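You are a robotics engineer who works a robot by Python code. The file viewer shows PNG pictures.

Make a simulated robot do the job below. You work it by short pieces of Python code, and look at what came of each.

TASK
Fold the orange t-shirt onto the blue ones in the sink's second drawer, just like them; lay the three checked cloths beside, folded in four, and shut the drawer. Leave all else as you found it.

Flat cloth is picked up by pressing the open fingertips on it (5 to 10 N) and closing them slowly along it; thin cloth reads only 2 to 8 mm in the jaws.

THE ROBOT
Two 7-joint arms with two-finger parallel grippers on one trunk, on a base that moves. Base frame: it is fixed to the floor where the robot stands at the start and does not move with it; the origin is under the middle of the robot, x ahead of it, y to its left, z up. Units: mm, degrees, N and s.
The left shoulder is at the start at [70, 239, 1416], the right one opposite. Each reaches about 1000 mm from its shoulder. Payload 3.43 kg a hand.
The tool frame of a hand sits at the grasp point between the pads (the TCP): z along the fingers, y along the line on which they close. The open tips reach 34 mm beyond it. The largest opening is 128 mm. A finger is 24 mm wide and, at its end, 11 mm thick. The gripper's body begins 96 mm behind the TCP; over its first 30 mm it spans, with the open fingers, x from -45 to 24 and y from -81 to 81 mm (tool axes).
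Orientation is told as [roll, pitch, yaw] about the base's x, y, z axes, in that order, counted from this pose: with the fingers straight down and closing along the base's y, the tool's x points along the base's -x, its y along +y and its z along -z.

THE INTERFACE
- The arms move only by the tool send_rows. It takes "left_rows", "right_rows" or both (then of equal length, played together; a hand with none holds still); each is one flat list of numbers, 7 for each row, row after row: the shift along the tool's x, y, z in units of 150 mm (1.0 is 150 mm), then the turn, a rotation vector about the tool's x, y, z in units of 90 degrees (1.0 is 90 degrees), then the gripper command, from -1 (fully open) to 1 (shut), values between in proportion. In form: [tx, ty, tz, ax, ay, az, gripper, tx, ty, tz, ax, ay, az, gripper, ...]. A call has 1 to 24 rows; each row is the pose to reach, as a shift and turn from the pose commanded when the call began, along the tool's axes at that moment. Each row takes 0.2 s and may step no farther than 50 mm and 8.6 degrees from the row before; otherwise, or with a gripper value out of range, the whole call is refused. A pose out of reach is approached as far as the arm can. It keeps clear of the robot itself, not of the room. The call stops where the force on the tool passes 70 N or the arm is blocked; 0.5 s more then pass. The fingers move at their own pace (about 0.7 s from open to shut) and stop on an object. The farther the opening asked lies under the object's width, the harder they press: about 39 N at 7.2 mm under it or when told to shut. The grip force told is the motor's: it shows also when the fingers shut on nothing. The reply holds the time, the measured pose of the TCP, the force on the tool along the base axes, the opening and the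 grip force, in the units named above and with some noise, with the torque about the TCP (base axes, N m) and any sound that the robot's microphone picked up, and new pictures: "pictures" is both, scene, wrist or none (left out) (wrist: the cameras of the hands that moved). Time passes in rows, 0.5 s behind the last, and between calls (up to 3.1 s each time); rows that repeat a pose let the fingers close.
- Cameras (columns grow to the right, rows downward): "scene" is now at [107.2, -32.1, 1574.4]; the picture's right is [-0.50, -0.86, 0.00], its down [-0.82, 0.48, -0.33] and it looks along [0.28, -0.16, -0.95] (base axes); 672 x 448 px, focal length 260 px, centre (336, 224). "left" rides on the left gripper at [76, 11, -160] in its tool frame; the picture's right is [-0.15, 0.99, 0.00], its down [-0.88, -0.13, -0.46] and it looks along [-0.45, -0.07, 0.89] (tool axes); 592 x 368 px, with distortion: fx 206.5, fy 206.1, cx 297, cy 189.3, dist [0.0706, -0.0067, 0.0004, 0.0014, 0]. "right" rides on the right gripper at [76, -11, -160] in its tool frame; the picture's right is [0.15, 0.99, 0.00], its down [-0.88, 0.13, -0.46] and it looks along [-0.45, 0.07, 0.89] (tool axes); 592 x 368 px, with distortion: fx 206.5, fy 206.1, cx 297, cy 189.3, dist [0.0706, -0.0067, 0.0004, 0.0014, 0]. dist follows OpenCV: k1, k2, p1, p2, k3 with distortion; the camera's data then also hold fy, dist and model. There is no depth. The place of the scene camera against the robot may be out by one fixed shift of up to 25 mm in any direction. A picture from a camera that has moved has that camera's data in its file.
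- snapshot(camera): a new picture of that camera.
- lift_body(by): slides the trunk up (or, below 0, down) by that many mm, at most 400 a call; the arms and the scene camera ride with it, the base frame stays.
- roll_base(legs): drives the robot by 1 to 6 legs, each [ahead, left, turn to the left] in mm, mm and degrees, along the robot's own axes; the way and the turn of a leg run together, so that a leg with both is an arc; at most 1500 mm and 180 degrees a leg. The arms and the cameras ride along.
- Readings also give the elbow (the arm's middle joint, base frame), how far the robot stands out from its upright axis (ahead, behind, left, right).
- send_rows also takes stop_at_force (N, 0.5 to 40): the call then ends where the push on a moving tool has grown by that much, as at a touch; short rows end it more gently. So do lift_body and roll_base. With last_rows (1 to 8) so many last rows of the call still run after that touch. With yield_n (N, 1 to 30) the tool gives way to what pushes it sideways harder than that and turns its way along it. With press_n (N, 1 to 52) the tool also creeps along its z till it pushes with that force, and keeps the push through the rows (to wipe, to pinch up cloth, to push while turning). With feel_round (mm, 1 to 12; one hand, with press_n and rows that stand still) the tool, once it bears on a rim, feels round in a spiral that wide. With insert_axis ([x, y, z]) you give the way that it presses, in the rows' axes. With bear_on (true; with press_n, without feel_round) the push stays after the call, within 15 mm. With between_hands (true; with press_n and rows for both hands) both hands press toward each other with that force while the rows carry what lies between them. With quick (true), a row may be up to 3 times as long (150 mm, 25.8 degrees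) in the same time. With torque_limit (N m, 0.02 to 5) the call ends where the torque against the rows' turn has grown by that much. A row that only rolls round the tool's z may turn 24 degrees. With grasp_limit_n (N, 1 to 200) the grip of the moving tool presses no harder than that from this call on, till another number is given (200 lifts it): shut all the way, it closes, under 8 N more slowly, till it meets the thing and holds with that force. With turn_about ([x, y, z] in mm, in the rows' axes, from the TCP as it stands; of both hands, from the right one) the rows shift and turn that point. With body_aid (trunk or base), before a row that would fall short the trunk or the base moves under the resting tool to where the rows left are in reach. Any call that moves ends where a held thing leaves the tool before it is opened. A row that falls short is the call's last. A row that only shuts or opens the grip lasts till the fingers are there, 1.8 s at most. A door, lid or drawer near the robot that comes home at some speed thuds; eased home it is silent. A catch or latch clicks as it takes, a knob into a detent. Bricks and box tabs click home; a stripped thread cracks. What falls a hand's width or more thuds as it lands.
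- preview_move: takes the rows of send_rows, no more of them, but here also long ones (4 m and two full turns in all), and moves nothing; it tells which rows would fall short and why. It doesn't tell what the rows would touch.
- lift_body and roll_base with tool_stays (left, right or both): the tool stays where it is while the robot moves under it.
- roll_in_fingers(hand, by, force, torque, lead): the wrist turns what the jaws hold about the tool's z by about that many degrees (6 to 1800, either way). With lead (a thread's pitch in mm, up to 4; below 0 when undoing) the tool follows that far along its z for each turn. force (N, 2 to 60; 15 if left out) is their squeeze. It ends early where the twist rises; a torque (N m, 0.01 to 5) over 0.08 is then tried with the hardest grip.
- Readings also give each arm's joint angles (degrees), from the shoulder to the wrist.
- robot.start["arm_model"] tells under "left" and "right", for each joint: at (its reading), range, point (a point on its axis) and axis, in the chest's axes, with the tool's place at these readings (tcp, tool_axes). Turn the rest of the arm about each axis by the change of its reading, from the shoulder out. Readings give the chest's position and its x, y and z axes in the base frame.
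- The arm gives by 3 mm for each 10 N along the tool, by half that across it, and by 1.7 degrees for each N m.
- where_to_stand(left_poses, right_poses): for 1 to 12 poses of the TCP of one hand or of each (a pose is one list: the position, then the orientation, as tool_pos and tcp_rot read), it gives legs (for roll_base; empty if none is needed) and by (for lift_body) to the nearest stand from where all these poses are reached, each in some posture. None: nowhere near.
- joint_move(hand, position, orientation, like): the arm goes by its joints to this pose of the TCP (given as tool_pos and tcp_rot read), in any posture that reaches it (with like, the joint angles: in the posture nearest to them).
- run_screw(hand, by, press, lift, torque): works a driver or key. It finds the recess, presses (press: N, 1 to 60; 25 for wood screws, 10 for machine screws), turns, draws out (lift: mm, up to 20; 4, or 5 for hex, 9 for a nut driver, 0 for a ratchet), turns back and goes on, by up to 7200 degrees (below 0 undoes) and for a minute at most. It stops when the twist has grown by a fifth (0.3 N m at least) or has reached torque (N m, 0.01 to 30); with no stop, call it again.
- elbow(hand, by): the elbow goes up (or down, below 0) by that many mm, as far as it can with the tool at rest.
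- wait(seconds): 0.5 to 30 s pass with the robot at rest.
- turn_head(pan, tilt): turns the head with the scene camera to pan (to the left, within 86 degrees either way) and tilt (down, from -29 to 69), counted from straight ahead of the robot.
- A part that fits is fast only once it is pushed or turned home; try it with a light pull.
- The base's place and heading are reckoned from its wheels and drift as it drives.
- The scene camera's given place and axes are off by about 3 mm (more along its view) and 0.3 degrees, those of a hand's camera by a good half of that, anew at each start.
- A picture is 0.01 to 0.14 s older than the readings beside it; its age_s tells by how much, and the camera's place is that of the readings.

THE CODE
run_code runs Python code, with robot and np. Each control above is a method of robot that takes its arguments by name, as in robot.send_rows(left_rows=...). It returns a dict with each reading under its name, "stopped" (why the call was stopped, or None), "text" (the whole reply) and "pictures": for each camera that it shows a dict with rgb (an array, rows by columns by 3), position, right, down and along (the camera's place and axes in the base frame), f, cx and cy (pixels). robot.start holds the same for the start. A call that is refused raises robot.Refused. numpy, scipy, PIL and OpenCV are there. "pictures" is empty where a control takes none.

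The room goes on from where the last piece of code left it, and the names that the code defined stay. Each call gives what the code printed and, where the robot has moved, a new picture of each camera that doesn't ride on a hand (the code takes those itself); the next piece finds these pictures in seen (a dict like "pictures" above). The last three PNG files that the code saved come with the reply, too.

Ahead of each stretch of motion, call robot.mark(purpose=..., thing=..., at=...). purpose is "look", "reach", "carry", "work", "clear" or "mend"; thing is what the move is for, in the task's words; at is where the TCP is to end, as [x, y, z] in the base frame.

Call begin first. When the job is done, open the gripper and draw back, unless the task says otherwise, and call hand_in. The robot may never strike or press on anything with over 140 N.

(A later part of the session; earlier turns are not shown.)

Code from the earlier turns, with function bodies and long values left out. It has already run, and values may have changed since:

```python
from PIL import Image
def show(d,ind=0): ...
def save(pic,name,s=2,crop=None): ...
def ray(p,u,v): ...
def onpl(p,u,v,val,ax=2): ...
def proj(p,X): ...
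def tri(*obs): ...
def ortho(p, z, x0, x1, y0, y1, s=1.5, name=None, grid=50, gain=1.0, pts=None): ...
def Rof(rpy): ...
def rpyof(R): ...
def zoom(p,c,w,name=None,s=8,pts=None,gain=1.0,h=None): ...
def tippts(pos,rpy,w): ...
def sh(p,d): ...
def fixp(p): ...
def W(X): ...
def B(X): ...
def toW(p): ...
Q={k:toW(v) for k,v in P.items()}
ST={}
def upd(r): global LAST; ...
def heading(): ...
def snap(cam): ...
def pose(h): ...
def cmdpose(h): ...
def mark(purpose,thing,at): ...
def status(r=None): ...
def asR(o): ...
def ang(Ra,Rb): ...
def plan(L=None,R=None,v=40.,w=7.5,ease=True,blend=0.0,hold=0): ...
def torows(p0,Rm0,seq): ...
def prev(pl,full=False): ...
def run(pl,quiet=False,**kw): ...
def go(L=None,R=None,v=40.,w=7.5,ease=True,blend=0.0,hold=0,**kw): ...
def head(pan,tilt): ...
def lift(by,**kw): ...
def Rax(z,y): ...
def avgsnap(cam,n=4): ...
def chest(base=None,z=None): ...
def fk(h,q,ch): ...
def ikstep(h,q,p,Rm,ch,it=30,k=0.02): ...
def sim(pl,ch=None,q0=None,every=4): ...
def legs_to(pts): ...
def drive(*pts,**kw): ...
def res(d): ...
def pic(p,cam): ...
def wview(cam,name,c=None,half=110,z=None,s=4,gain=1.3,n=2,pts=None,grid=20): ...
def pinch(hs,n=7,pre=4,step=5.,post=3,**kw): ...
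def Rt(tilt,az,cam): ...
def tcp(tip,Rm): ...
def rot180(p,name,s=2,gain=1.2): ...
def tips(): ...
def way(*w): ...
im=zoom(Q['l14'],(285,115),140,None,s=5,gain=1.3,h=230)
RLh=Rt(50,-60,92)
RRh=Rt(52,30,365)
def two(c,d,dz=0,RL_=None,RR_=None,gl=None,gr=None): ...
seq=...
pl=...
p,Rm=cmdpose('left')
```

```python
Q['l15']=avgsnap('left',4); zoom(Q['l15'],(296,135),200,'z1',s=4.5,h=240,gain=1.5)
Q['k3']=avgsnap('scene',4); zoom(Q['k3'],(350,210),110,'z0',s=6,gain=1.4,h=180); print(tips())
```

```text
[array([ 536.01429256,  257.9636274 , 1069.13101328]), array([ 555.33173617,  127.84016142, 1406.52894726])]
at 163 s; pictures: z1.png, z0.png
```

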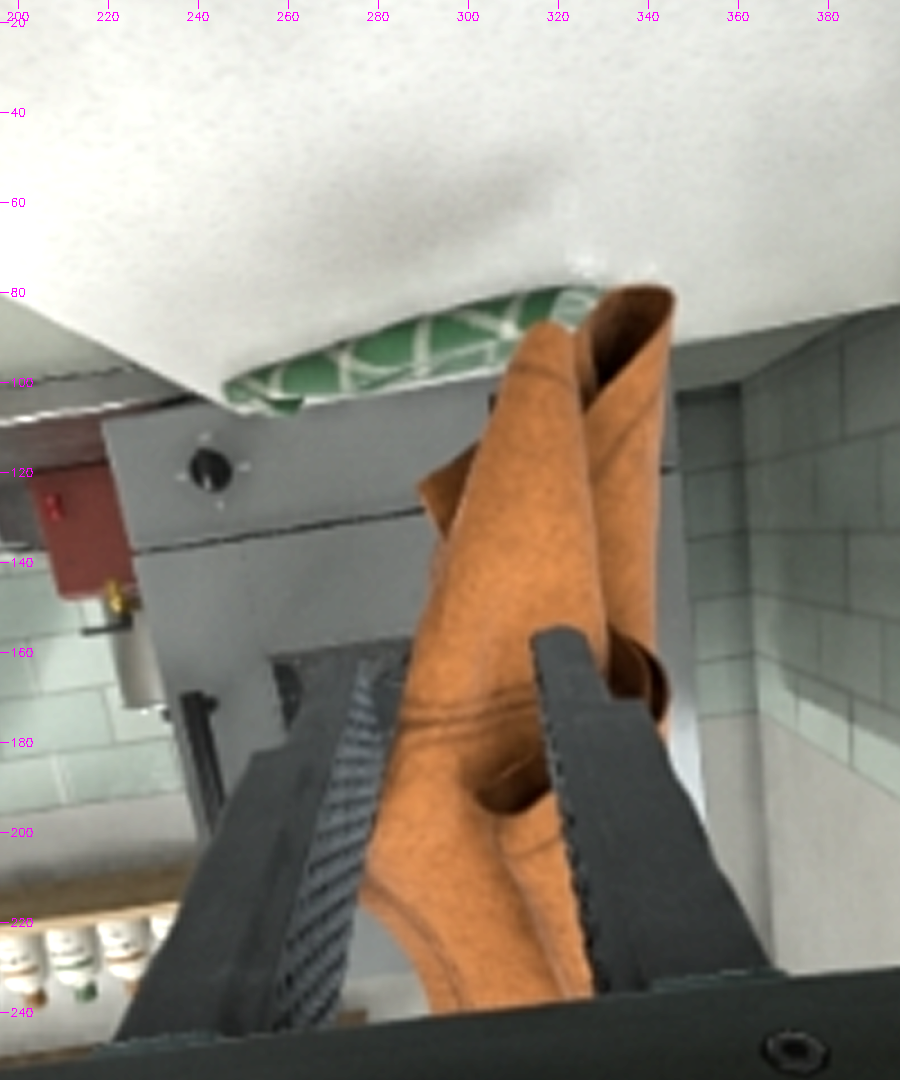

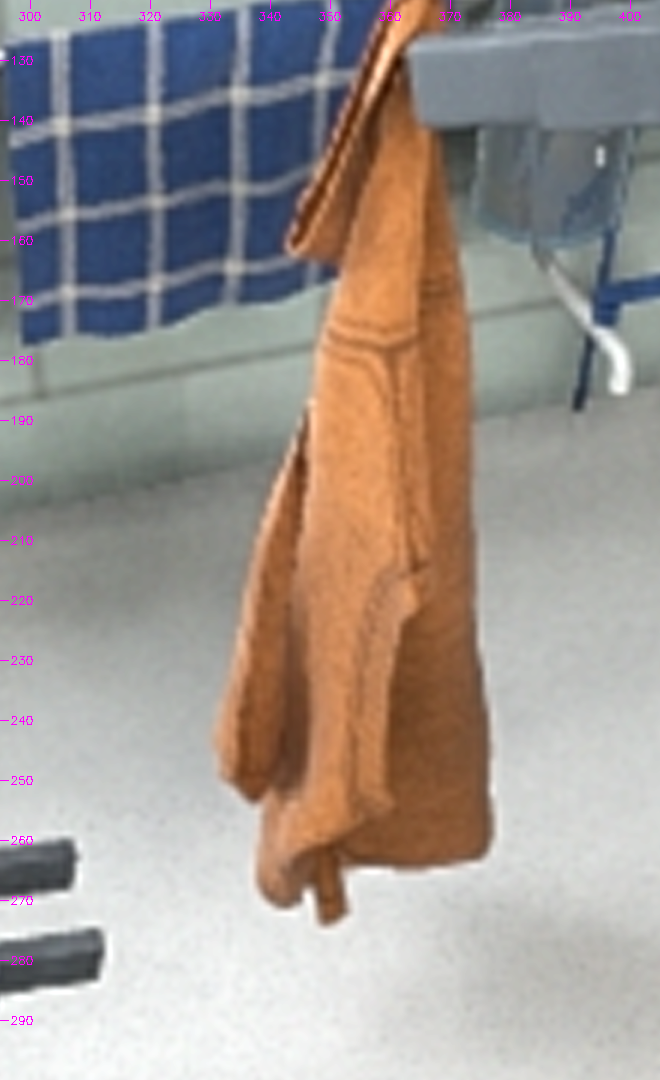

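```python
pl=plan(R=way(([557,120,1405],Rt(70,35,305))),w=7); sim(pl,every=4); run(pl)
```

```text
r 0 [ 529.  109. 1418.] err 0 0 elb [ 125. -210. 1667.] sw 387 [ 139   37 -138  131  -25  -16  -28]
r 4 [ 530.  107. 1418.] err 0 0 elb [ 123. -223. 1650.] sw 388 [ 136   39 -134  131  -14  -14  -14]
r 8 [ 530.  104. 1417.] err 0 0 elb [ 122. -234. 1634.] sw 389 [ 134   41 -131  130   -3  -14   -1]
r 12 [ 531.  102. 1417.] err 0 0 elb [ 121. -243. 1619.] sw 390 [ 131   43 -127  130    9  -14   12]
r 13 [ 531.  102. 1417.] err 0 0 elb [ 121. -244. 1617.] sw 390 [ 131   43 -127  130   11  -14   13]
  > right joints allow a turn about the tool's z of: [230.0, -250.0]
L [ 534.9  291.1 1076.4] rpy [ -0.1 -78.  -88.2] w 35.4 gf 0.1 F [1.4 0.7 4.9] elb [ 467.  832. 1251.] q [ 38  64 -77 121  20   7  31]
R [ 530.6  102.2 1416.8] rpy [-69.9   0.3 125. ] w 2.4 gf 7.3 F [ 0.8  0.1 -0.8] elb [ 119. -246. 1616.] q [ 131   43 -126  131   14  -14   10]
t 166.3 base [ 28. 359.] -24.5 chest z 1415.3
at 166 s; pictures: scene
```

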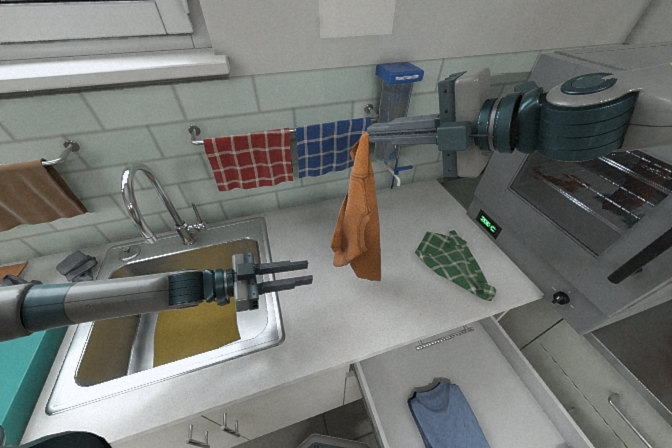

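```python
Q['l16']=avgsnap('left',4); zoom(Q['l16'],(296,135),200,'z1',s=4.5,h=240,gain=1.5)
Q['k4']=avgsnap('scene',4); zoom(Q['k4'],(350,210),110,'z0',s=6,gain=1.4,h=180); print(tips())
```

```text
[array([ 535.92878934,  257.85098106, 1069.33101328]), array([ 556.83460418,  120.42568409, 1405.11573055])]
at 166 s; pictures: z1.png, z0.png
```

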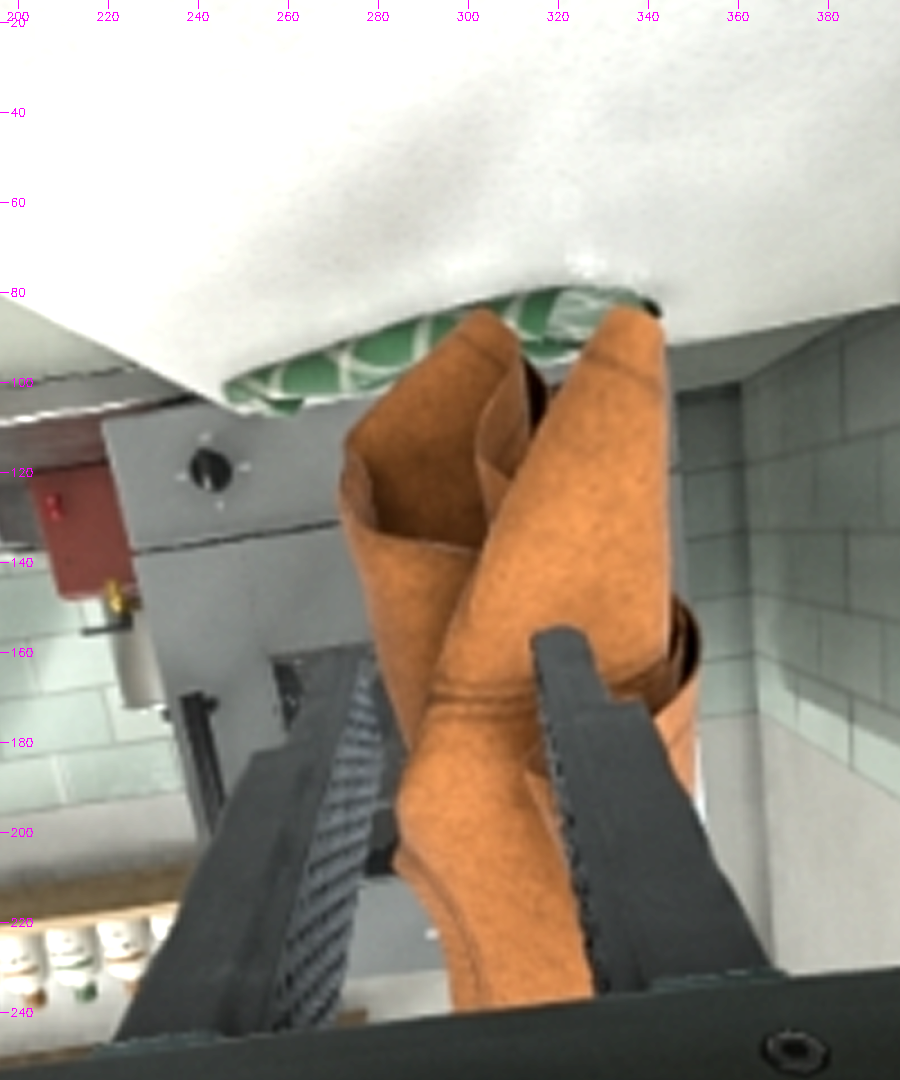

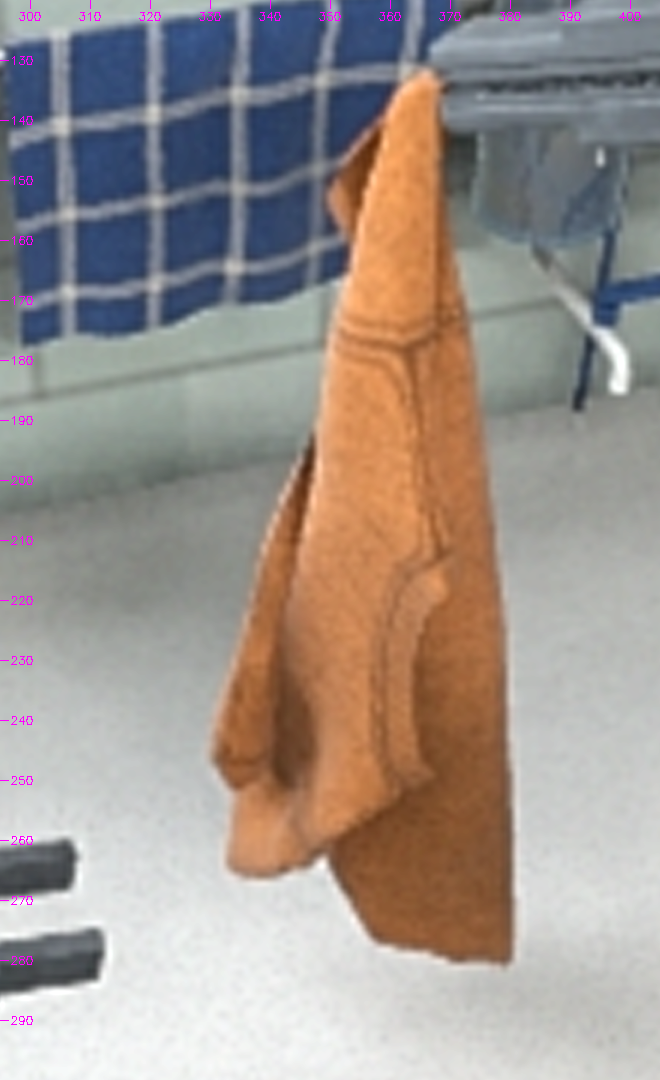

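```python
for nm,a,b in [('neck2',(367,249),(284,206)),('shoulder2',(349,261),(291,171)),('sleeve top',(337,266),(331,84)),('sleeve top b',(333,264),(342,86)),('hemR',(335,251),(346,148)),('hemR b',(330.5,246),(351,160)),('hem mid',(380,281),(273,112)),('hem low',(357,277),(303,84))]:
    print(nm,tri((Q['k4'],*a),(Q['l16'],*b)))
Q['r16']=avgsnap('right',3); zoom(Q['r16'],(440,190),300,'z0',s=4,gain=1.5,h=240)
zoom(Q['k4'],(352,255),60,'z1',s=14,gain=1.5,h=60)
```

```text
neck2 (array([ 502.4,  125.2, 1150.8]), [array([-0. , -0.2]), array([-0.2, -0.1])])
shoulder2 (array([ 525.9,  158.2, 1086.7]), [array([0. , 0.1]), array([0.1, 0.1])])
sleeve top (array([593.2, 169.4, 981.2]), [array([-0. , -0.2]), array([-0.3, -0.1])])
sleeve top b (array([602.7, 179.7, 986.2]), [array([-0.3, -0.9]), array([-1.9, -1. ])])
hemR (array([ 598.4,  177.4, 1058.5]), [array([-1.2, -2.5]), array([-5.2, -2.7])])
hemR b (array([ 603.,  188., 1075.]), [array([-1. , -1.9]), array([-3.9, -2.1])])
hem mid (array([504.6,  71.5, 991.9]), [array([-0. , -0.4]), array([-0.6, -0.3])])
hem low (array([556.8, 119.6, 963.3]), [array([-0.3, -1.8]), array([-3.2, -1.6])])
at 166 s; pictures: z0.png, z1.png
```

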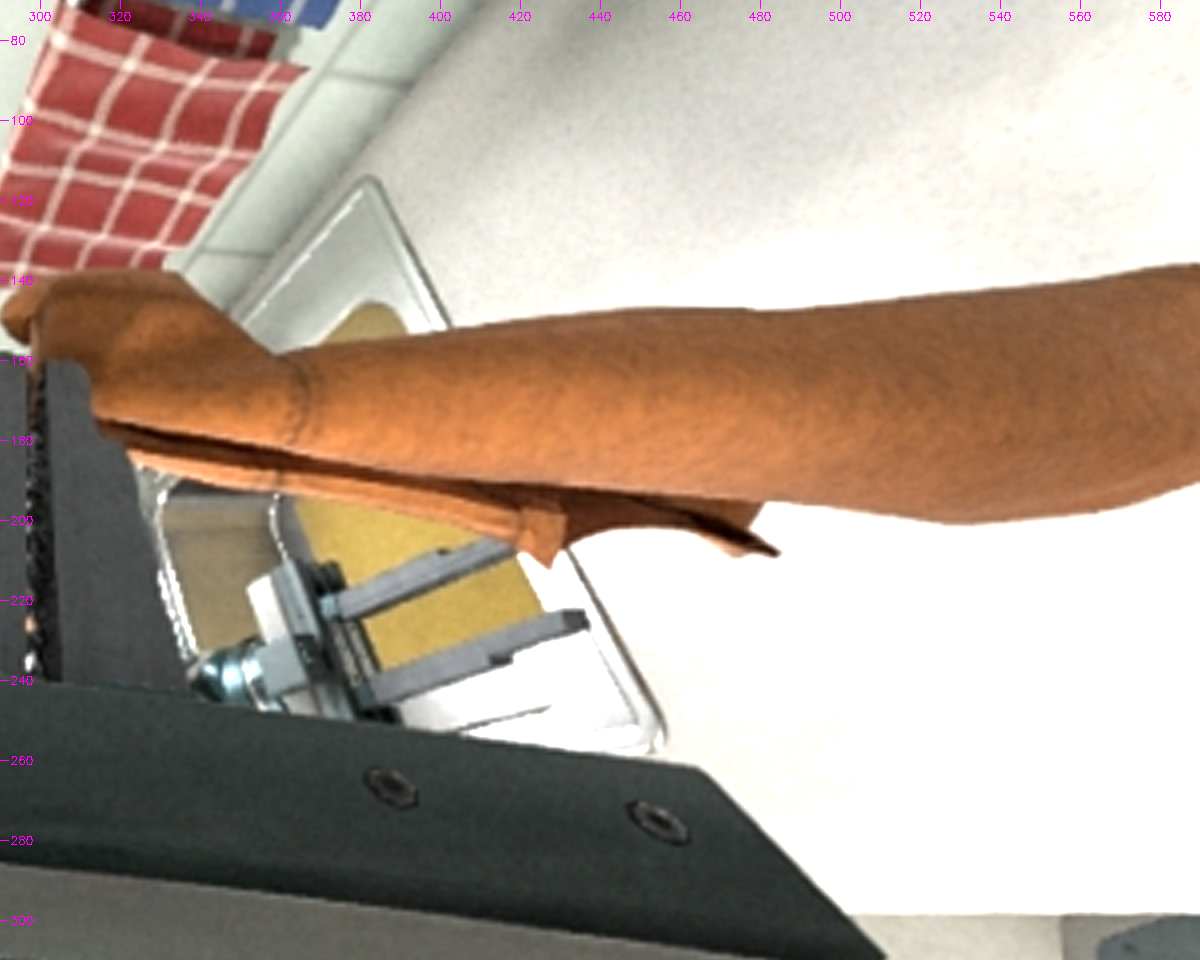

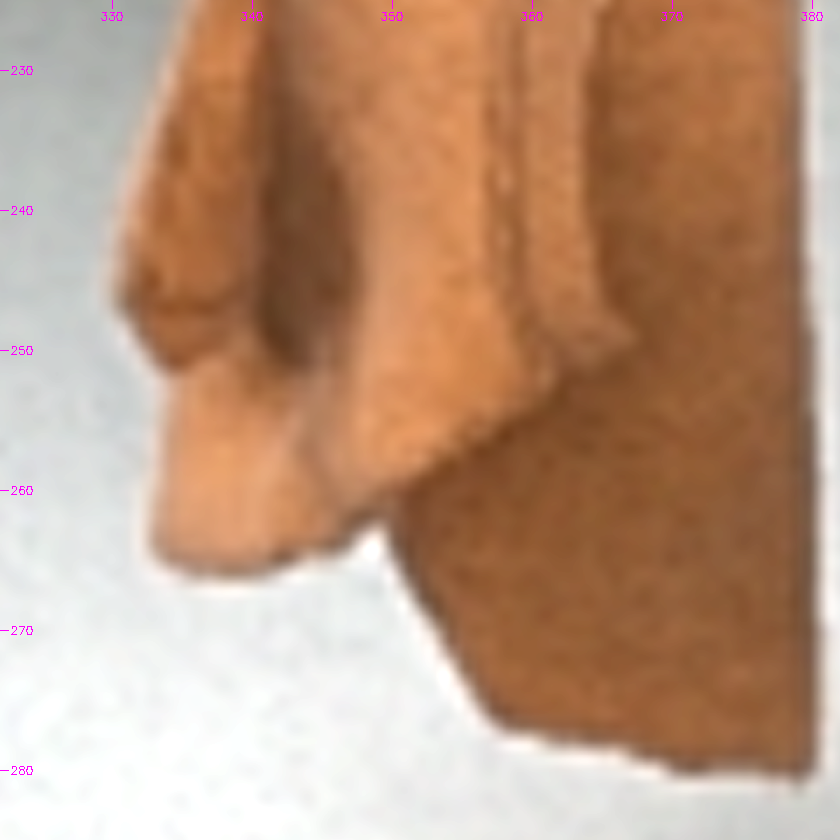

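```python
print(tri((Q['k4'],335,251),(Q['l16'],313,187)))
RL=Rt(80,-8,172)
pl=plan(L=way(([495,240,1072],Rt(79,-50,130)),([480,172,1078],RL,40)),blend=1); sim(pl,every=4); rr=prev(pl)
if 'every row' in rr['text']:
    mark('reach','orange t-shirt',[525,165,1072]); run(pl)
    Q['l17']=avgsnap('left',4); zoom(Q['l17'],(296,135),200,'z1',s=4.5,h=240,gain=1.5)
```

```text
(array([ 552.7,  187.6, 1107.1]), [array([-0.2, -0.5]), array([-0.9, -0.5])])
l 0 [ 529.  288. 1076.] err 0 0 elb [ 448.  836. 1224.] sw 431 [ 28  63 -67 123  22   2  27]
l 4 [ 483.  269. 1078.] err 0 0 elb [ 218.  759. 1041.] sw 345 [-14  30 -29 138  -4 -33  22]
l 8 [ 458.  215. 1082.] err 0 0 elb [-1.000e+00  5.250e+02  1.032e+03] sw 377 [-27 -12 -28 133 -44 -33  19]
l 11 [ 447.  177. 1084.] err 0 0 elb [  -8.  450. 1048.] sw 448 [-25 -21 -38 120 -87 -45  52]
every row is in reach
  > left joints allow a turn about the tool's z of: [240.0, -30.0]
L [ 447.2  176.6 1084.8] rpy [  0.3 -79.8  -8.3] w 38.4 gf 0.1 F [ 0.4 -1.4  3.6] elb [118. 506. 994.] q [ -9  -6 -53 120 -79 -72  55]
R [ 530.8  101.5 1416.8] rpy [-69.9   0.  125.1] w 2.4 gf 7.2 F [ 0.9  0.1 -1.2] elb [ 119. -246. 1616.] q [ 130   43 -126  131   14  -14   11]
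t 170.7 base [ 28. 359.] -24.5 chest z 1415.1
at 172 s; pictures: scene, z1.png
```

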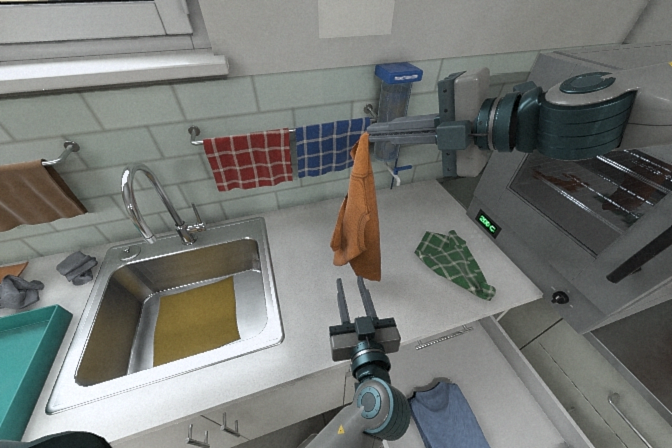

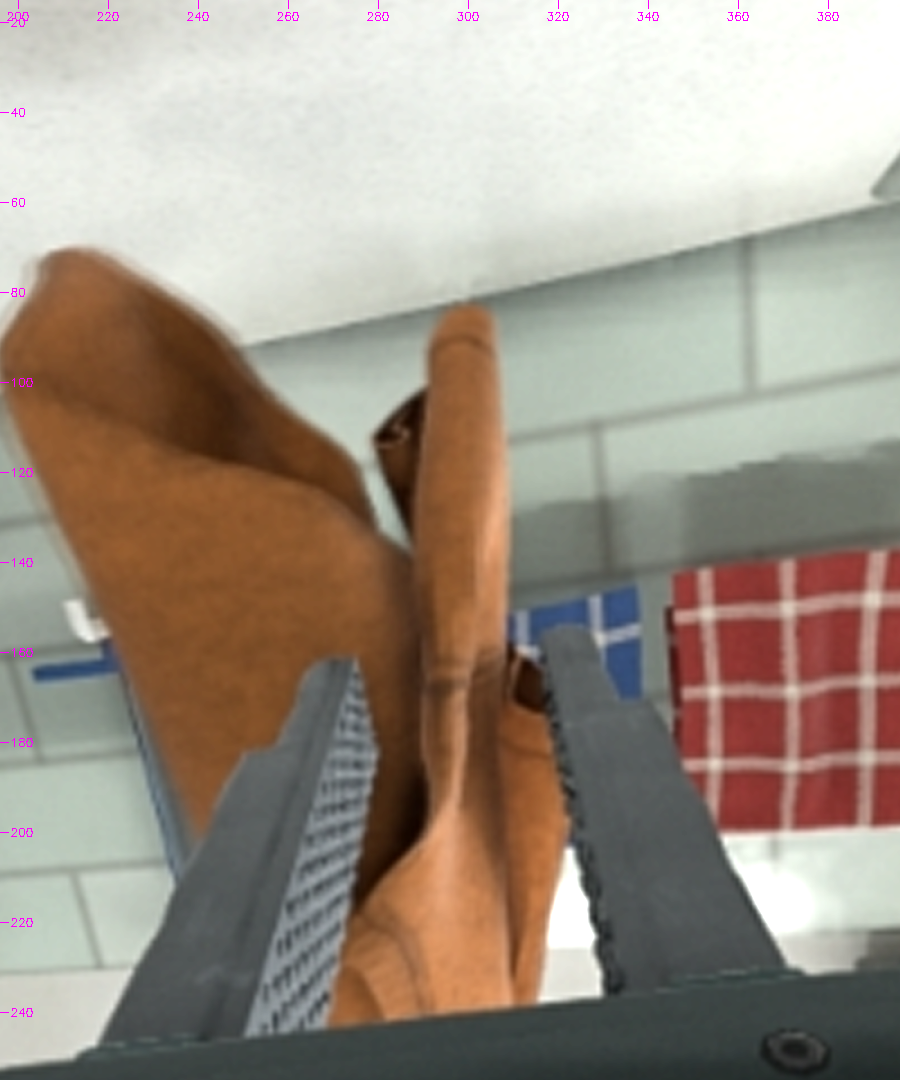

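```python
print('shoulder',tri((Q['l17'],296,166),(Q['l16'],291,171)),'hem',tri((Q['l17'],316,173),(Q['l16'],313,187)))
go(L=way(([551,164,1073],RL,32)),v=20)
Q['l18']=avgsnap('left',3); zoom(Q['l18'],(296,160),160,'z1',s=5,h=180,gain=1.6)
Q['k5']=avgsnap('scene',4); zoom(Q['k5'],(350,260),70,'z0',s=11,gain=1.5,h=70); print(tips())
```

```text
shoulder (array([ 526.1,  161. , 1084.7]), [array([0.3, 1. ]), array([ 0. , -0.9])]) hem (array([ 554.8,  182. , 1105.4]), [array([1. , 2.7]), array([ 0.2, -2.8])])
  > left joints allow a turn about the tool's z of: [250.0, -30.0]
L [ 517.1  167.7 1079. ] rpy [ -0.8 -80.2  -7.1] w 32.3 gf 0.0 F [ 1.7 -1.2  2.8] elb [170. 493. 990.] q [ -2  -5 -46 117 -72 -69  55]
R [ 529.9   99.9 1416.9] rpy [-70.    0.  125.1] w 2.4 gf 7.3 F [ 1.2 -0.2 -1.1] elb [ 119. -246. 1616.] q [ 130   43 -126  131   14  -14   11]
t 173.6 base [ 28. 359.] -24.5 chest z 1415.4
[array([ 550.30551714,  163.12139753, 1073.21344113]), array([ 556.07840944,  118.31683233, 1405.27131513])]
at 174 s; pictures: scene, z1.png, z0.png
```

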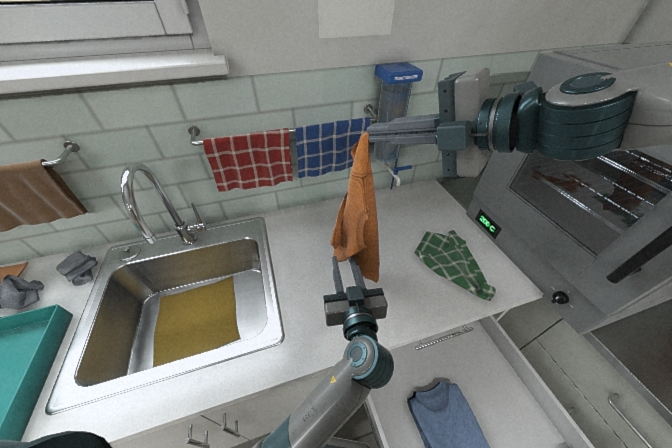

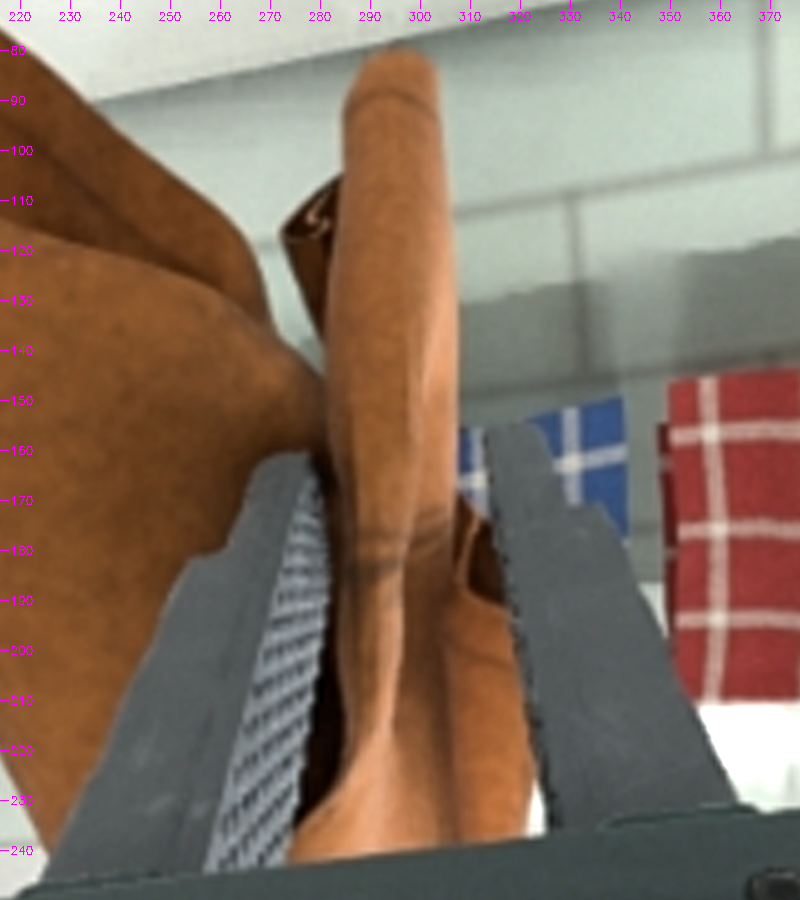

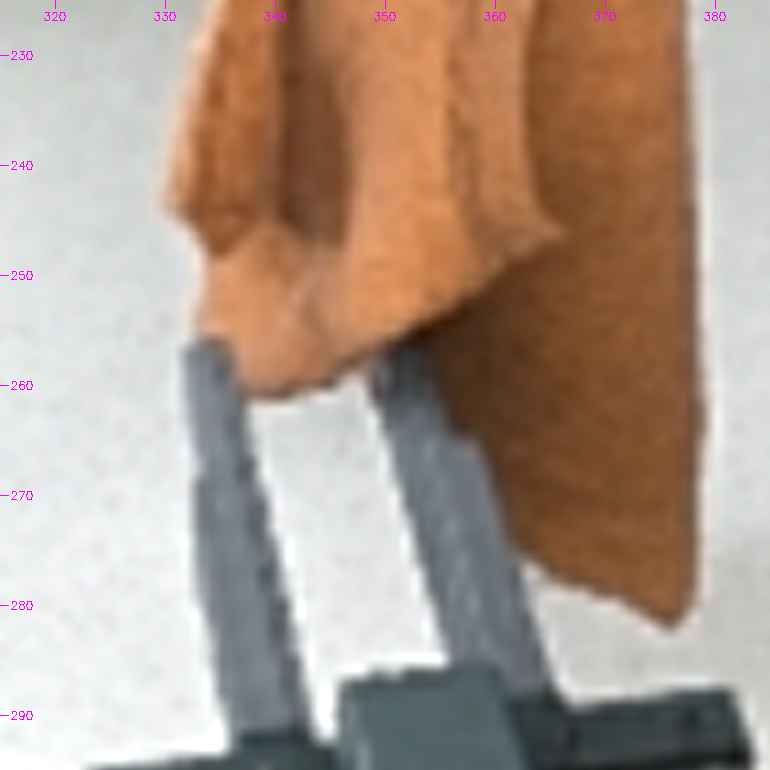

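```python
p,Rm=cmdpose('left')
run({'left':[(p+[2,6,0],Rm,28),(p+[7,10,0],Rm,22),(p+[9,11,0],Rm,12),(p+[9,11,0],Rm,0),(p+[9,11,0],Rm,0),(p+[9,11,0],Rm,0)]})
Q['l19']=avgsnap('left',2); zoom(Q['l19'],(296,160),160,'z1',s=4,h=180,gain=1.6)
if ST['left_grip_width']>1.5:
    mark('work','orange t-shirt',[530,270,1150])
    pl=plan(L=way(([560,250,1140],Rt(72,-35,145))),R=way(([560,70,1395],Rt(68,33,305))),v=25); sim(pl,every=0); run(pl)
```

```text
> left joints allow a turn about the tool's z of: [250.0, -40.0]
L [ 526.8  179.8 1079.4] rpy [  0.7 -80.1  -8.6] w 2.0 gf 39.0 F [ 0.6 -1.2  3. ] elb [175. 501. 989.] q [ -2  -4 -45 118 -70 -69  54]
R [ 529.8  100.  1416.9] rpy [-70.    0.  125.1] w 2.4 gf 7.4 F [ 1.1 -0.2 -1. ] elb [ 119. -246. 1616.] q [ 130   43 -126  131   14  -14   11]
t 176.4 base [ 28. 359.] -24.5 chest z 1415.4
l 4 [ 533.  260. 1143.] err 27 3 elb [ 270.  636. 1003.] sw 323 [  1  18 -36 142 -23 -73  32]
l 5 [ 534.  269. 1151.] err 45 5 elb [ 285.  655. 1011.] sw 323 [  2  21 -35 142 -17 -74  32]
r 5 [ 534.   53. 1408.] err 0 0 elb [  96. -253. 1618.] sw 408 [ 134   46 -133  127   13   -8    8]
  > left hand out of reach, approached as far as the arm can: row 5 (row 5: joint 4 at its end (1 is at the shoulder); short by 8.0 mm and 2.0 degrees)
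  > left joints allow a turn about the tool's z of: [290.0, -80.0]
  > right joints allow a turn about the tool's z of: [230.0, -250.0]
L [ 532.7  254.7 1137.9] rpy [  0.8 -73.5 -31.5] w 2.0 gf 38.4 F [ 1.5 -1.   4. ] elb [ 266.  633. 1002.] q [  1  17 -38 144 -28 -73  34]
R [ 533.5   60.4 1409. ] rpy [-68.2   1.7 123.7] w 2.4 gf 7.3 F [ 1.4  0.2 -1.3] elb [  98. -251. 1620.] q [ 134   45 -132  128   14  -10    8]
t 179.0 base [ 28. 359.] -24.5 chest z 1415.8
at 179 s; pictures: scene, z1.png
```

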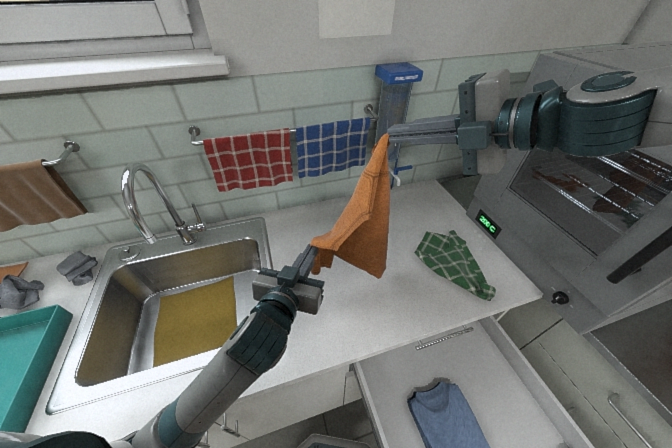

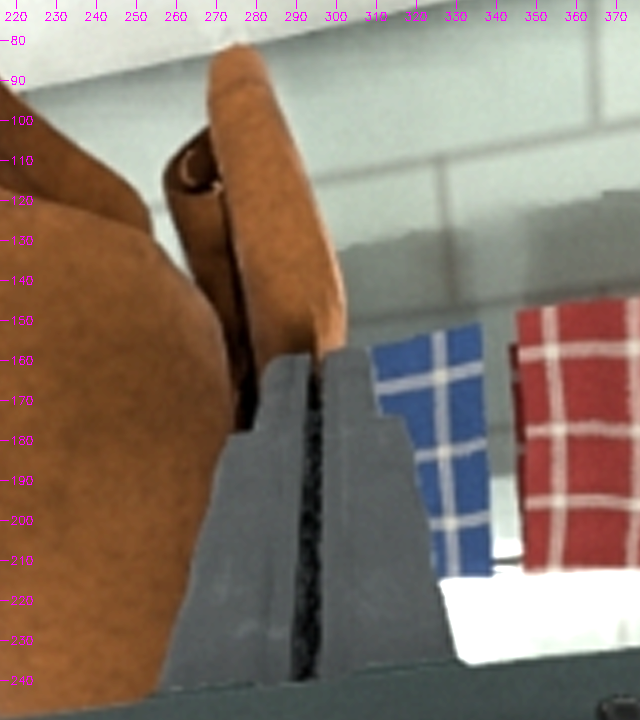

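```python
pl=plan(L=way(([670,250,1185],Rt(62,-48,125)),([700,245,1315],Rt(50,-58,100))),R=way(([650,25,1375],Rt(62,28,300)),([700,-75,1300],Rt(55,20,295))),v=28,blend=0.8)
print([round(np.linalg.norm(a[0]+34*a[1][:,2]-b[0]-34*b[1][:,2])) for a,b in zip(pl['left'],pl['right'])])
sim(pl,every=2); rr=prev(pl)
```

```text
[310, 304, 299, 296, 294, 289, 284, 286, 295, 311, 320]
l 0 [ 544.  257. 1144.] err 16 2 elb [ 292.  638. 1008.] sw 323 [  4  19 -37 142 -22 -74  33]
l 1 [ 568.  260. 1157.] err 17 2 elb [ 339.  651. 1026.] sw 323 [ 10  24 -34 142 -10 -76  31]
l 2 [ 592.  264. 1170.] err 8 1 elb [ 381.  665. 1050.] sw 323 [ 15  28 -31 142   1 -77  29]
l 4 [ 639.  271. 1197.] err 0 0 elb [ 450.  694. 1106.] sw 348 [ 25  36 -28 138  23 -76  24]
l 6 [ 661.  271. 1244.] err 0 0 elb [ 504.  696. 1163.] sw 370 [ 37  40 -28 134  39 -79  18]
l 8 [ 676.  269. 1297.] err 0 0 elb [ 547.  684. 1220.] sw 397 [ 49  41 -30 129  53 -84  10]
l 10 [ 686.  267. 1337.] err 0 0 elb [ 572.  670. 1261.] sw 427 [ 58  41 -31 124  61 -89   3]
r 0 [ 543.   55. 1407.] err 0 0 elb [ 105. -248. 1622.] sw 414 [ 133   44 -132  126   14   -9    8]
r 2 [ 580.   35. 1400.] err 0 0 elb [ 129. -232. 1634.] sw 451 [ 133   40 -135  119   16   -5    8]
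r 4 [ 616.   14. 1392.] err 0 0 elb [ 154. -214. 1644.] sw 489 [ 133   35 -138  112   17   -2    9]
r 6 [ 639.  -19. 1368.] err 1 0 elb [ 171. -207. 1642.] sw 517 [ 131   33 -141  106   17    1    9]
r 8 [ 659.  -57. 1340.] err 1 0 elb [ 189. -202. 1634.] sw 544 [ 129   31 -145  100   17    3    9]
r 9 [ 669.  -75. 1326.] err 3 0 elb [ 198. -201. 1626.] sw 559 [ 128   30 -145   97    7    4   19]
r 10 [ 674.  -85. 1320.] err 2 0 elb [ 202. -202. 1620.] sw 566 [ 127   30 -145   96   -1    5   27]
left hand would fall short: row 2 (row 2: joint 4 at its end (1 is at the shoulder); short by 27.0 mm and 5.0 degrees; another posture of the arm reaches the last pose; with body_aid the robot looks for a place from which the rows are in reach)
at 183 s; pictures: scene
```

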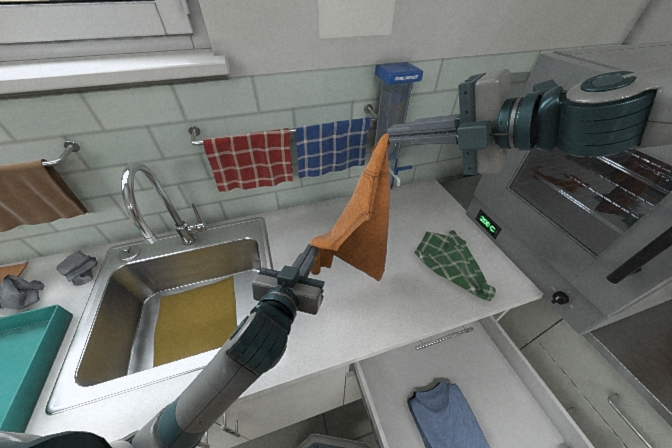

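```python
def seg(a,b,n=8): return np.linspace(a,b,n)
OBS={'tap':np.vstack([seg([698,610,1115],[715,612,1215]),seg([715,612,1215],[800,618,1275]),seg([800,618,1275],[895,622,1215]),seg([895,622,1215],[900,622,915]),seg([890,548,1075],[895,555,980])]),
 'ovenhandle':seg([297,-360,1090],[297,-360,1340]),'knob':np.array([[300,-385,960.]]),
 'oven':np.array([[x,-408,z] for x in range(250,760,40) for z in range(900,1460,40)],float),
 'filter':np.vstack([seg([880,-130,1120],[880,-130,1440]),seg([850,-140,1060],[900,-140,1060])]),
 'rail':seg([905,-45,1272],[905,490,1272],20)}
def clear(pts,x,Rx):
    body=[(seg(pts[1],pts[3]),68),(seg(pts[3],pts[5]),58),(seg(pts[5],x-125*Rx[:,2]),48),(seg(x-115*Rx[:,2]-70*Rx[:,1]-10*Rx[:,0],x-115*Rx[:,2]+70*Rx[:,1]-10*Rx[:,0]),36),((x-172*Rx[:,2]+80*Rx[:,0])[None],28)]
    o={k:min(np.linalg.norm(s[:,None]-v[None],axis=2).min()-r for s,r in body) for k,v in OBS.items()}
    o['counter']=min(np.where(s[:,0]>358,s[:,2]-911,np.hypot(358-s[:,0],np.maximum(s[:,2]-911,0))).min()-r for s,r in body)
    return o
def sim(pl,ch=None,q0=None,every=0):
    ch=ch or chest(); out={}; W_={}
    for h,s in pl.items():
        q=np.array(ST[h+'_joint angles'] if q0 is None else q0[h]); worst={}; emax=0; W_[h]=[]
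        for i,(p,Rm,g) in enumerate(s):
            q,e,a,pts=ikstep(h,q,p,Rm,ch); emax=max(emax,e+a)
            for k,v in clear(pts,p,Rm).items(): worst[k]=min(worst.get(k,1e9),v)
            W_[h].append(np.vstack([seg(pts[3],pts[5]),seg(pts[5],p-110*Rm[:,2]),seg(p-115*Rm[:,2]-55*Rm[:,1],p-115*Rm[:,2]+55*Rm[:,1]),(p-172*Rm[:,2]+60*Rm[:,0])[None]]))
            if (every and i%every==0) or i==len(s)-1: print(h[0],i,p.round(),'err %.0f %.0f'%(e,a),'elb',pts[3].round(),'sw %.0f'%np.linalg.norm(pts[5]-pts[1]),q.round().astype(int))
        print('  max err %.0f'%emax,'clear',{k:round(v) for k,v in worst.items() if v<110})
        out[h]=q
    if len(W_)==2: print('  arm-arm axis dist',round(min(np.linalg.norm(a[:,None]-b[None],axis=2).min() for a,b in zip(W_['left'],W_['right']))))
    return out
pl=plan(L=way(([640,240,1150],Rt(70,-33,143)),([710,245,1220],Rt(62,-35,125)),([715,245,1315],Rt(55,-38,100))),R=way(([620,45,1390],Rt(66,30,303)),([690,-5,1365],Rt(62,25,300)),([715,-75,1300],Rt(58,20,295))),v=28,blend=0.6)
print([round(np.linalg.norm(a[0]+34*a[1][:,2]-b[0]-34*b[1][:,2])) for a,b in zip(pl['left'],pl['right'])])
sim(pl); rr=prev(pl)
```

```text
[312, 311, 310, 307, 299, 293, 290, 288, 288, 296, 311, 320]
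l 11 [ 693.  262. 1335.] err 0 0 elb [ 573.  623. 1236.] sw 392 [  56   34  -33  130   38 -100    0]
  max err 11 clear {'tap': 76, 'counter': 43}
r 11 [ 688.  -85. 1318.] err 0 0 elb [ 207. -209. 1603.] sw 573 [ 124   31 -142   94   15    3    8]
  max err 1 clear {}
  arm-arm axis dist 360
every row is in reach
at 183 s; pictures: scene
```

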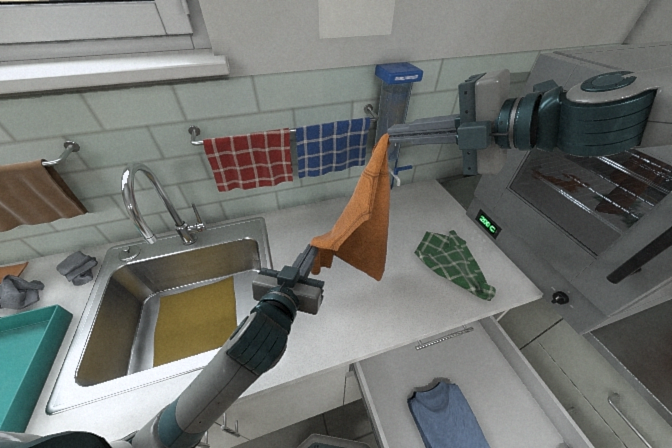

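```python
pl=plan(L=way(([640,235,1150],Rt(70,-31,145)),([695,235,1220],Rt(62,-33,125)),([695,235,1315],Rt(55,-36,100))),R=way(([620,45,1390],Rt(66,30,303)),([680,-10,1365],Rt(62,25,300)),([695,-90,1300],Rt(58,20,295))),v=28,blend=0.6)
mark('work','orange t-shirt',[673,252,1335]); run(pl)
```

```text
> left joints allow a turn about the tool's z of: [240.0, -180.0]
  > right joints allow a turn about the tool's z of: [200.0, -260.0]
L [ 672.5  251.1 1334.2] rpy [ 44.7 -36.4 -95.1] w 2.0 gf 39.5 F [ 0.5 -0.1  2.4] elb [ 577.  601. 1236.] q [  57   32  -35  133   36 -106    3]
R [ 668.  -101.4 1317.9] rpy [-57.7   4.6 112.6] w 2.4 gf 6.8 F [ 1.8  0.2 -0.3] elb [ 183. -221. 1608.] q [ 126   34 -144   98   14    3    8]
t 186.3 base [ 28. 359.] -24.5 chest z 1414.9
at 186 s; pictures: scene
```

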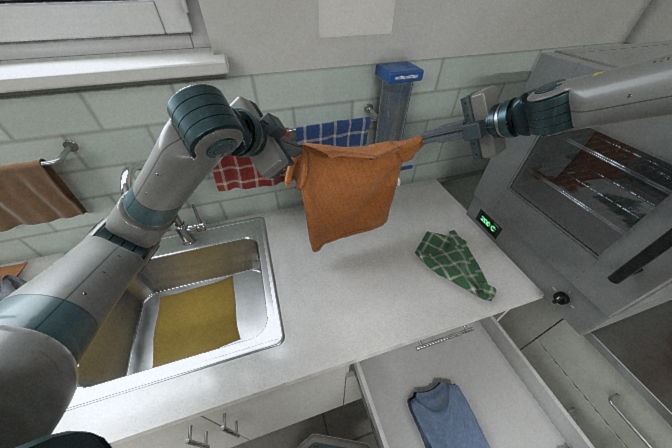

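```python
Q['m2']=avgsnap('scene',6); zoom(Q['m2'],(355,195),160,'z0',s=7,gain=1.3,h=130)
Q['l20']=avgsnap('left',2); rot180(Q['l20'],'z1')
Q['r20']=avgsnap('right',2); save(Q['r20'],'z2'); print(tips())
```

```text
[array([ 695.09046869,  234.68754119, 1314.74798502]), array([ 695.130908  ,  -91.67558978, 1299.79054139])]
at 187 s; pictures: z0.png, z1.png, z2.png
```

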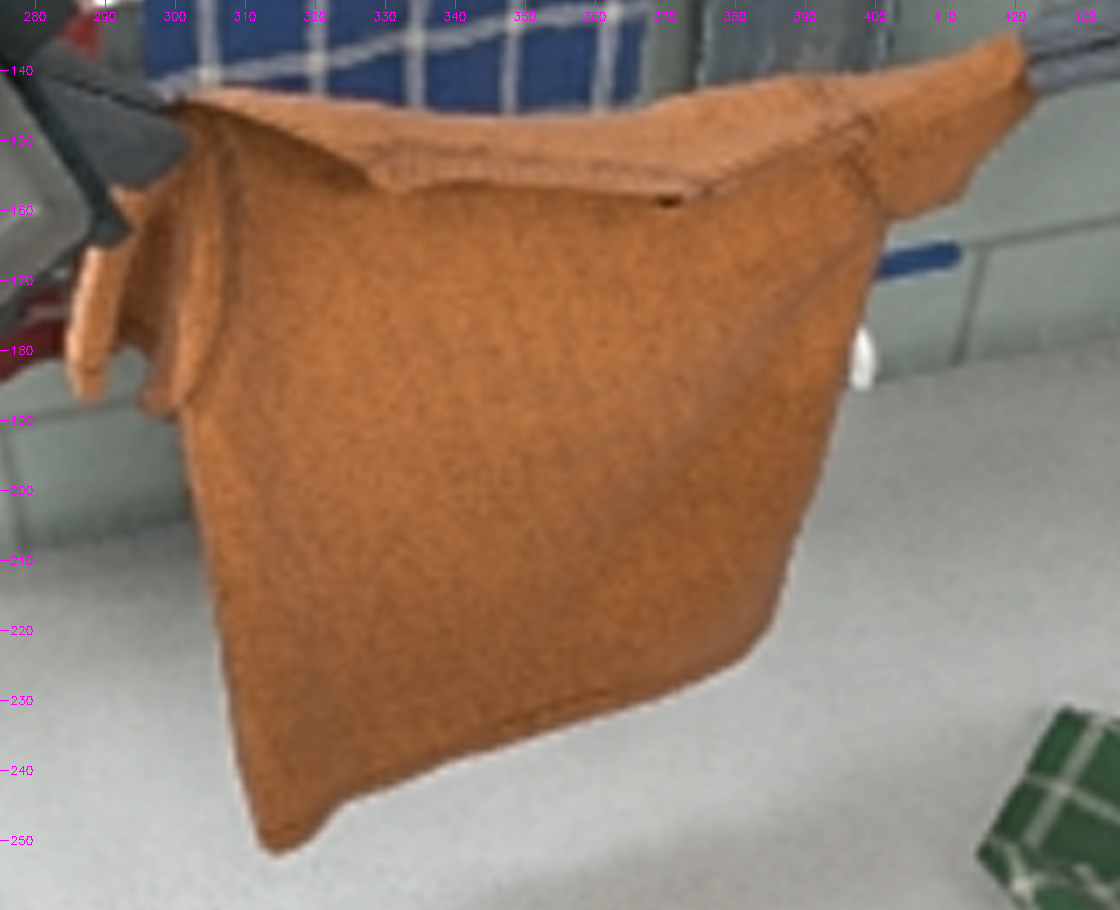

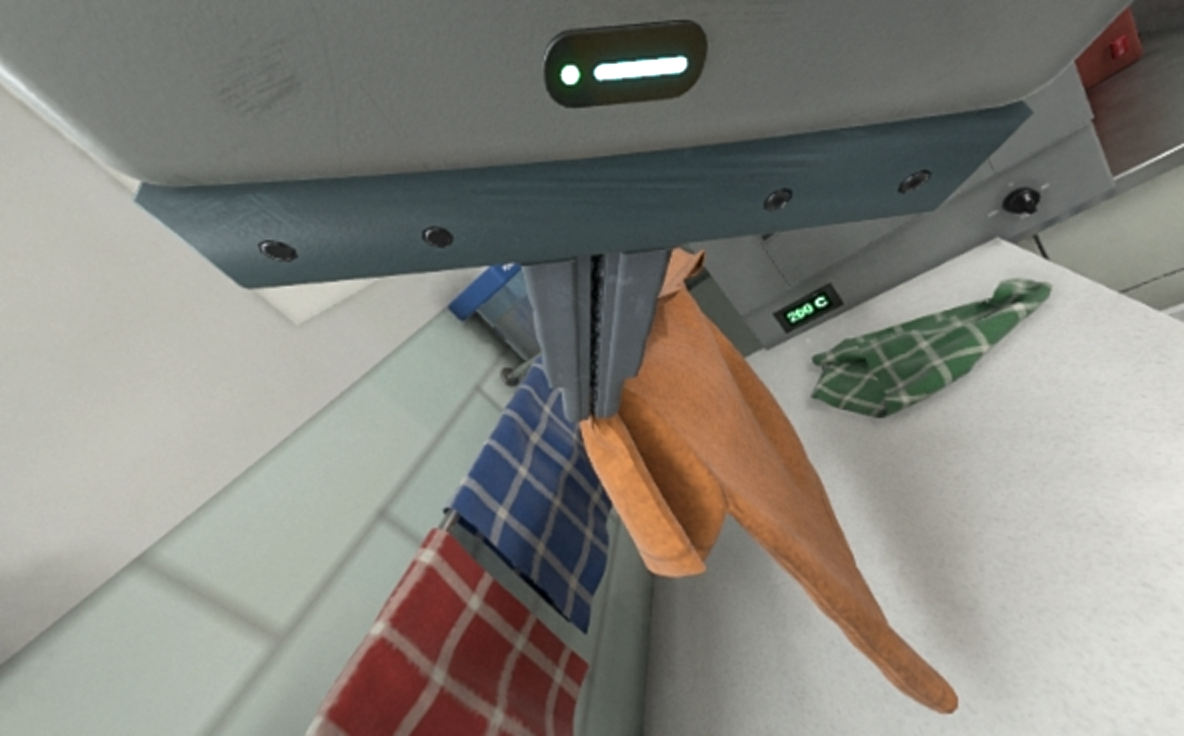

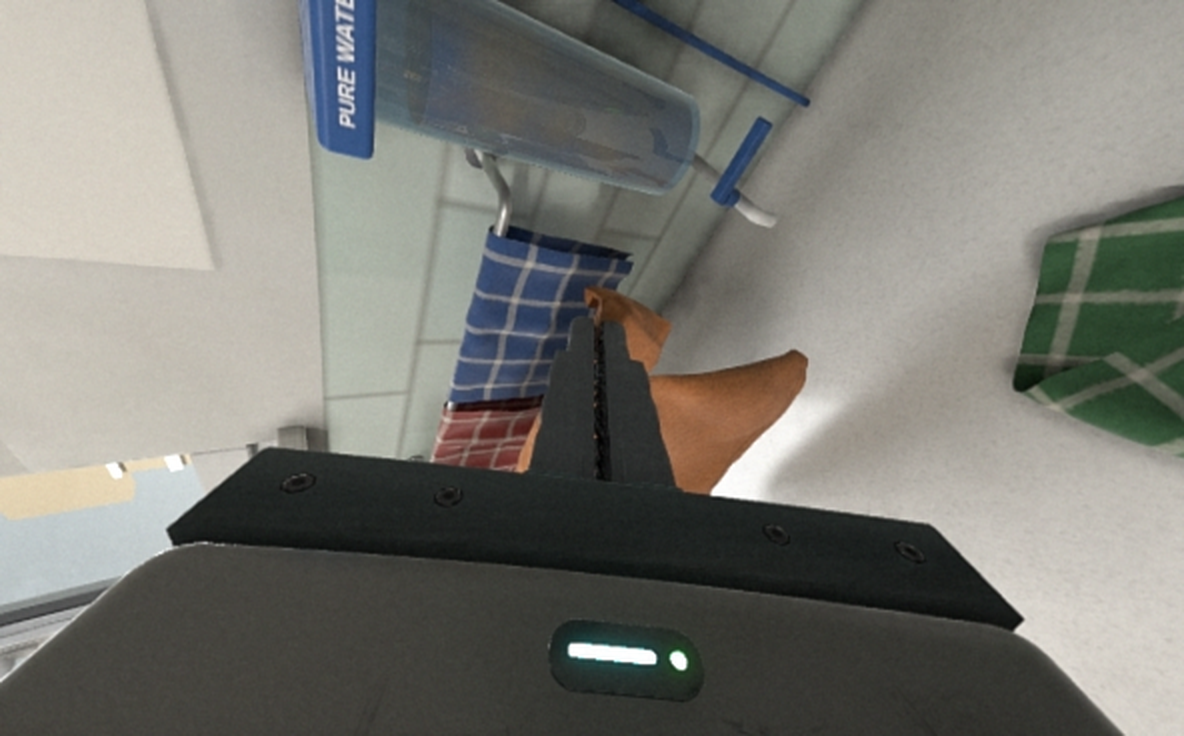

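```python
print('hemL',tri((Q['m2'],314,252),(Q['l20'],591.5-475,367.5-354)))
print('hemR',tri((Q['m2'],384,221),(Q['r20'],805/2,358/2)))
print('neckL',tri((Q['m2'],331.5,157.5),(Q['l20'],591.5-704/2,367.5-255/2)))
for uv in [(331.5,157.5),(374,158)]: print([onpl(Q['m2'],*uv,x,0).round() for x in (650,670)])
pl=plan(L=way(([780,240,1300],Rt(58,-28,100)),([785,240,1205],Rt(58,-28,100)),([600,240,1060],Rt(50,-30,100)),([470,240,950],Rt(42,-32,100)),([420,240,932],Rt(40,-32,100))),
 R=way(([780,-90,1285],Rt(58,15,295)),([785,-90,1190],Rt(58,15,295)),([615,-90,1060],Rt(50,18,295)),([485,-90,950],Rt(42,20,295)),([435,-90,932],Rt(40,20,295))),v=28,blend=0.6)
sim(pl,every=3);
```

```text
hemL (array([665.8, 220.5, 979.4]), [array([ 0.3, -0.3]), array([-1. , -1.2])])
hemR (array([718.7, -34.1, 994.4]), [array([-0.4, -0.4]), array([1.1, 0.2])])
neckL (array([ 624.5,  171.9, 1324.7]), [array([0. , 0.1]), array([0.3, 0.1])])
[array([ 650.,  165., 1309.]), array([ 670.,  159., 1297.])]
[array([ 650.,   62., 1290.]), array([ 670.,   52., 1277.])]
l 0 [ 686.  251. 1332.] err 0 0 elb [ 577.  601. 1232.] sw 385 [  57   31  -36  131   34 -104    1]
l 3 [ 754.  254. 1307.] err 0 0 elb [ 570.  612. 1221.] sw 435 [ 55  33 -38 122  25 -95  -7]
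l 6 [ 756.  254. 1227.] err 0 0 elb [ 540.  634. 1177.] sw 441 [ 46  34 -40 121  18 -87  -6]
l 9 [ 697.  253. 1175.] err 0 0 elb [ 512.  641. 1144.] sw 405 [ 39  33 -43 128  14 -90  -2]
l 12 [ 632.  253. 1124.] err 0 0 elb [ 479.  643. 1110.] sw 374 [ 33  32 -47 133   7 -93   2]
l 15 [ 568.  253. 1074.] err 0 0 elb [ 440.  645. 1078.] sw 355 [ 26  30 -53 136   0 -96   5]
l 18 [ 505.  252. 1021.] err 0 0 elb [ 397.  647. 1050.] sw 353 [ 19  28 -58 137  -7 -96   7]
l 21 [440. 252. 972.] err 0 0 elb [ 351.  648. 1028.] sw 360 [ 13  25 -64 136 -13 -96   9]
l 23 [401. 252. 958.] err 0 0 elb [ 325.  643. 1018.] sw 360 [ 10  23 -67 136 -17 -98  10]
  max err 0 clear {'tap': 71, 'counter': 44}
r 0 [ 681. -101. 1316.] err 0 0 elb [ 199. -216. 1602.] sw 570 [ 124   33 -143   95   15    3    7]
r 3 [ 752.  -98. 1292.] err 0 0 elb [ 261. -185. 1575.] sw 621 [ 117   25 -141   82   16    3    8]
r 6 [ 754.  -97. 1213.] err 0 0 elb [ 273. -203. 1506.] sw 628 [ 107   27 -135   81   12   -1    3]
r 9 [ 700.  -98. 1165.] err 0 0 elb [ 244. -230. 1488.] sw 593 [ 105   32 -135   89   10   -6    1]
r 12 [ 640.  -98. 1120.] err 0 0 elb [ 213. -254. 1469.] sw 558 [ 103   38 -135   98    7  -10   -1]
r 15 [ 580.  -98. 1074.] err 0 0 elb [ 182. -274. 1446.] sw 528 [  99   43 -136  104    4  -13   -3]
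r 18 [ 518.  -98. 1021.] err 0 0 elb [ 154. -287. 1420.] sw 505 [  95   47 -138  109    2  -16   -5]
r 21 [453. -98. 972.] err 0 0 elb [ 124. -297. 1393.] sw 487 [  91   51 -139  112   -1  -18   -7]
r 23 [414. -97. 958.] err 0 0 elb [ 100. -304. 1386.] sw 471 [  89   54 -141  115   -3  -20   -9]
  max err 1 clear {'ovenhandle': 79, 'oven': 84, 'counter': 68}
  arm-arm axis dist 395
at 187 s; pictures: none, as the robot has not moved
```

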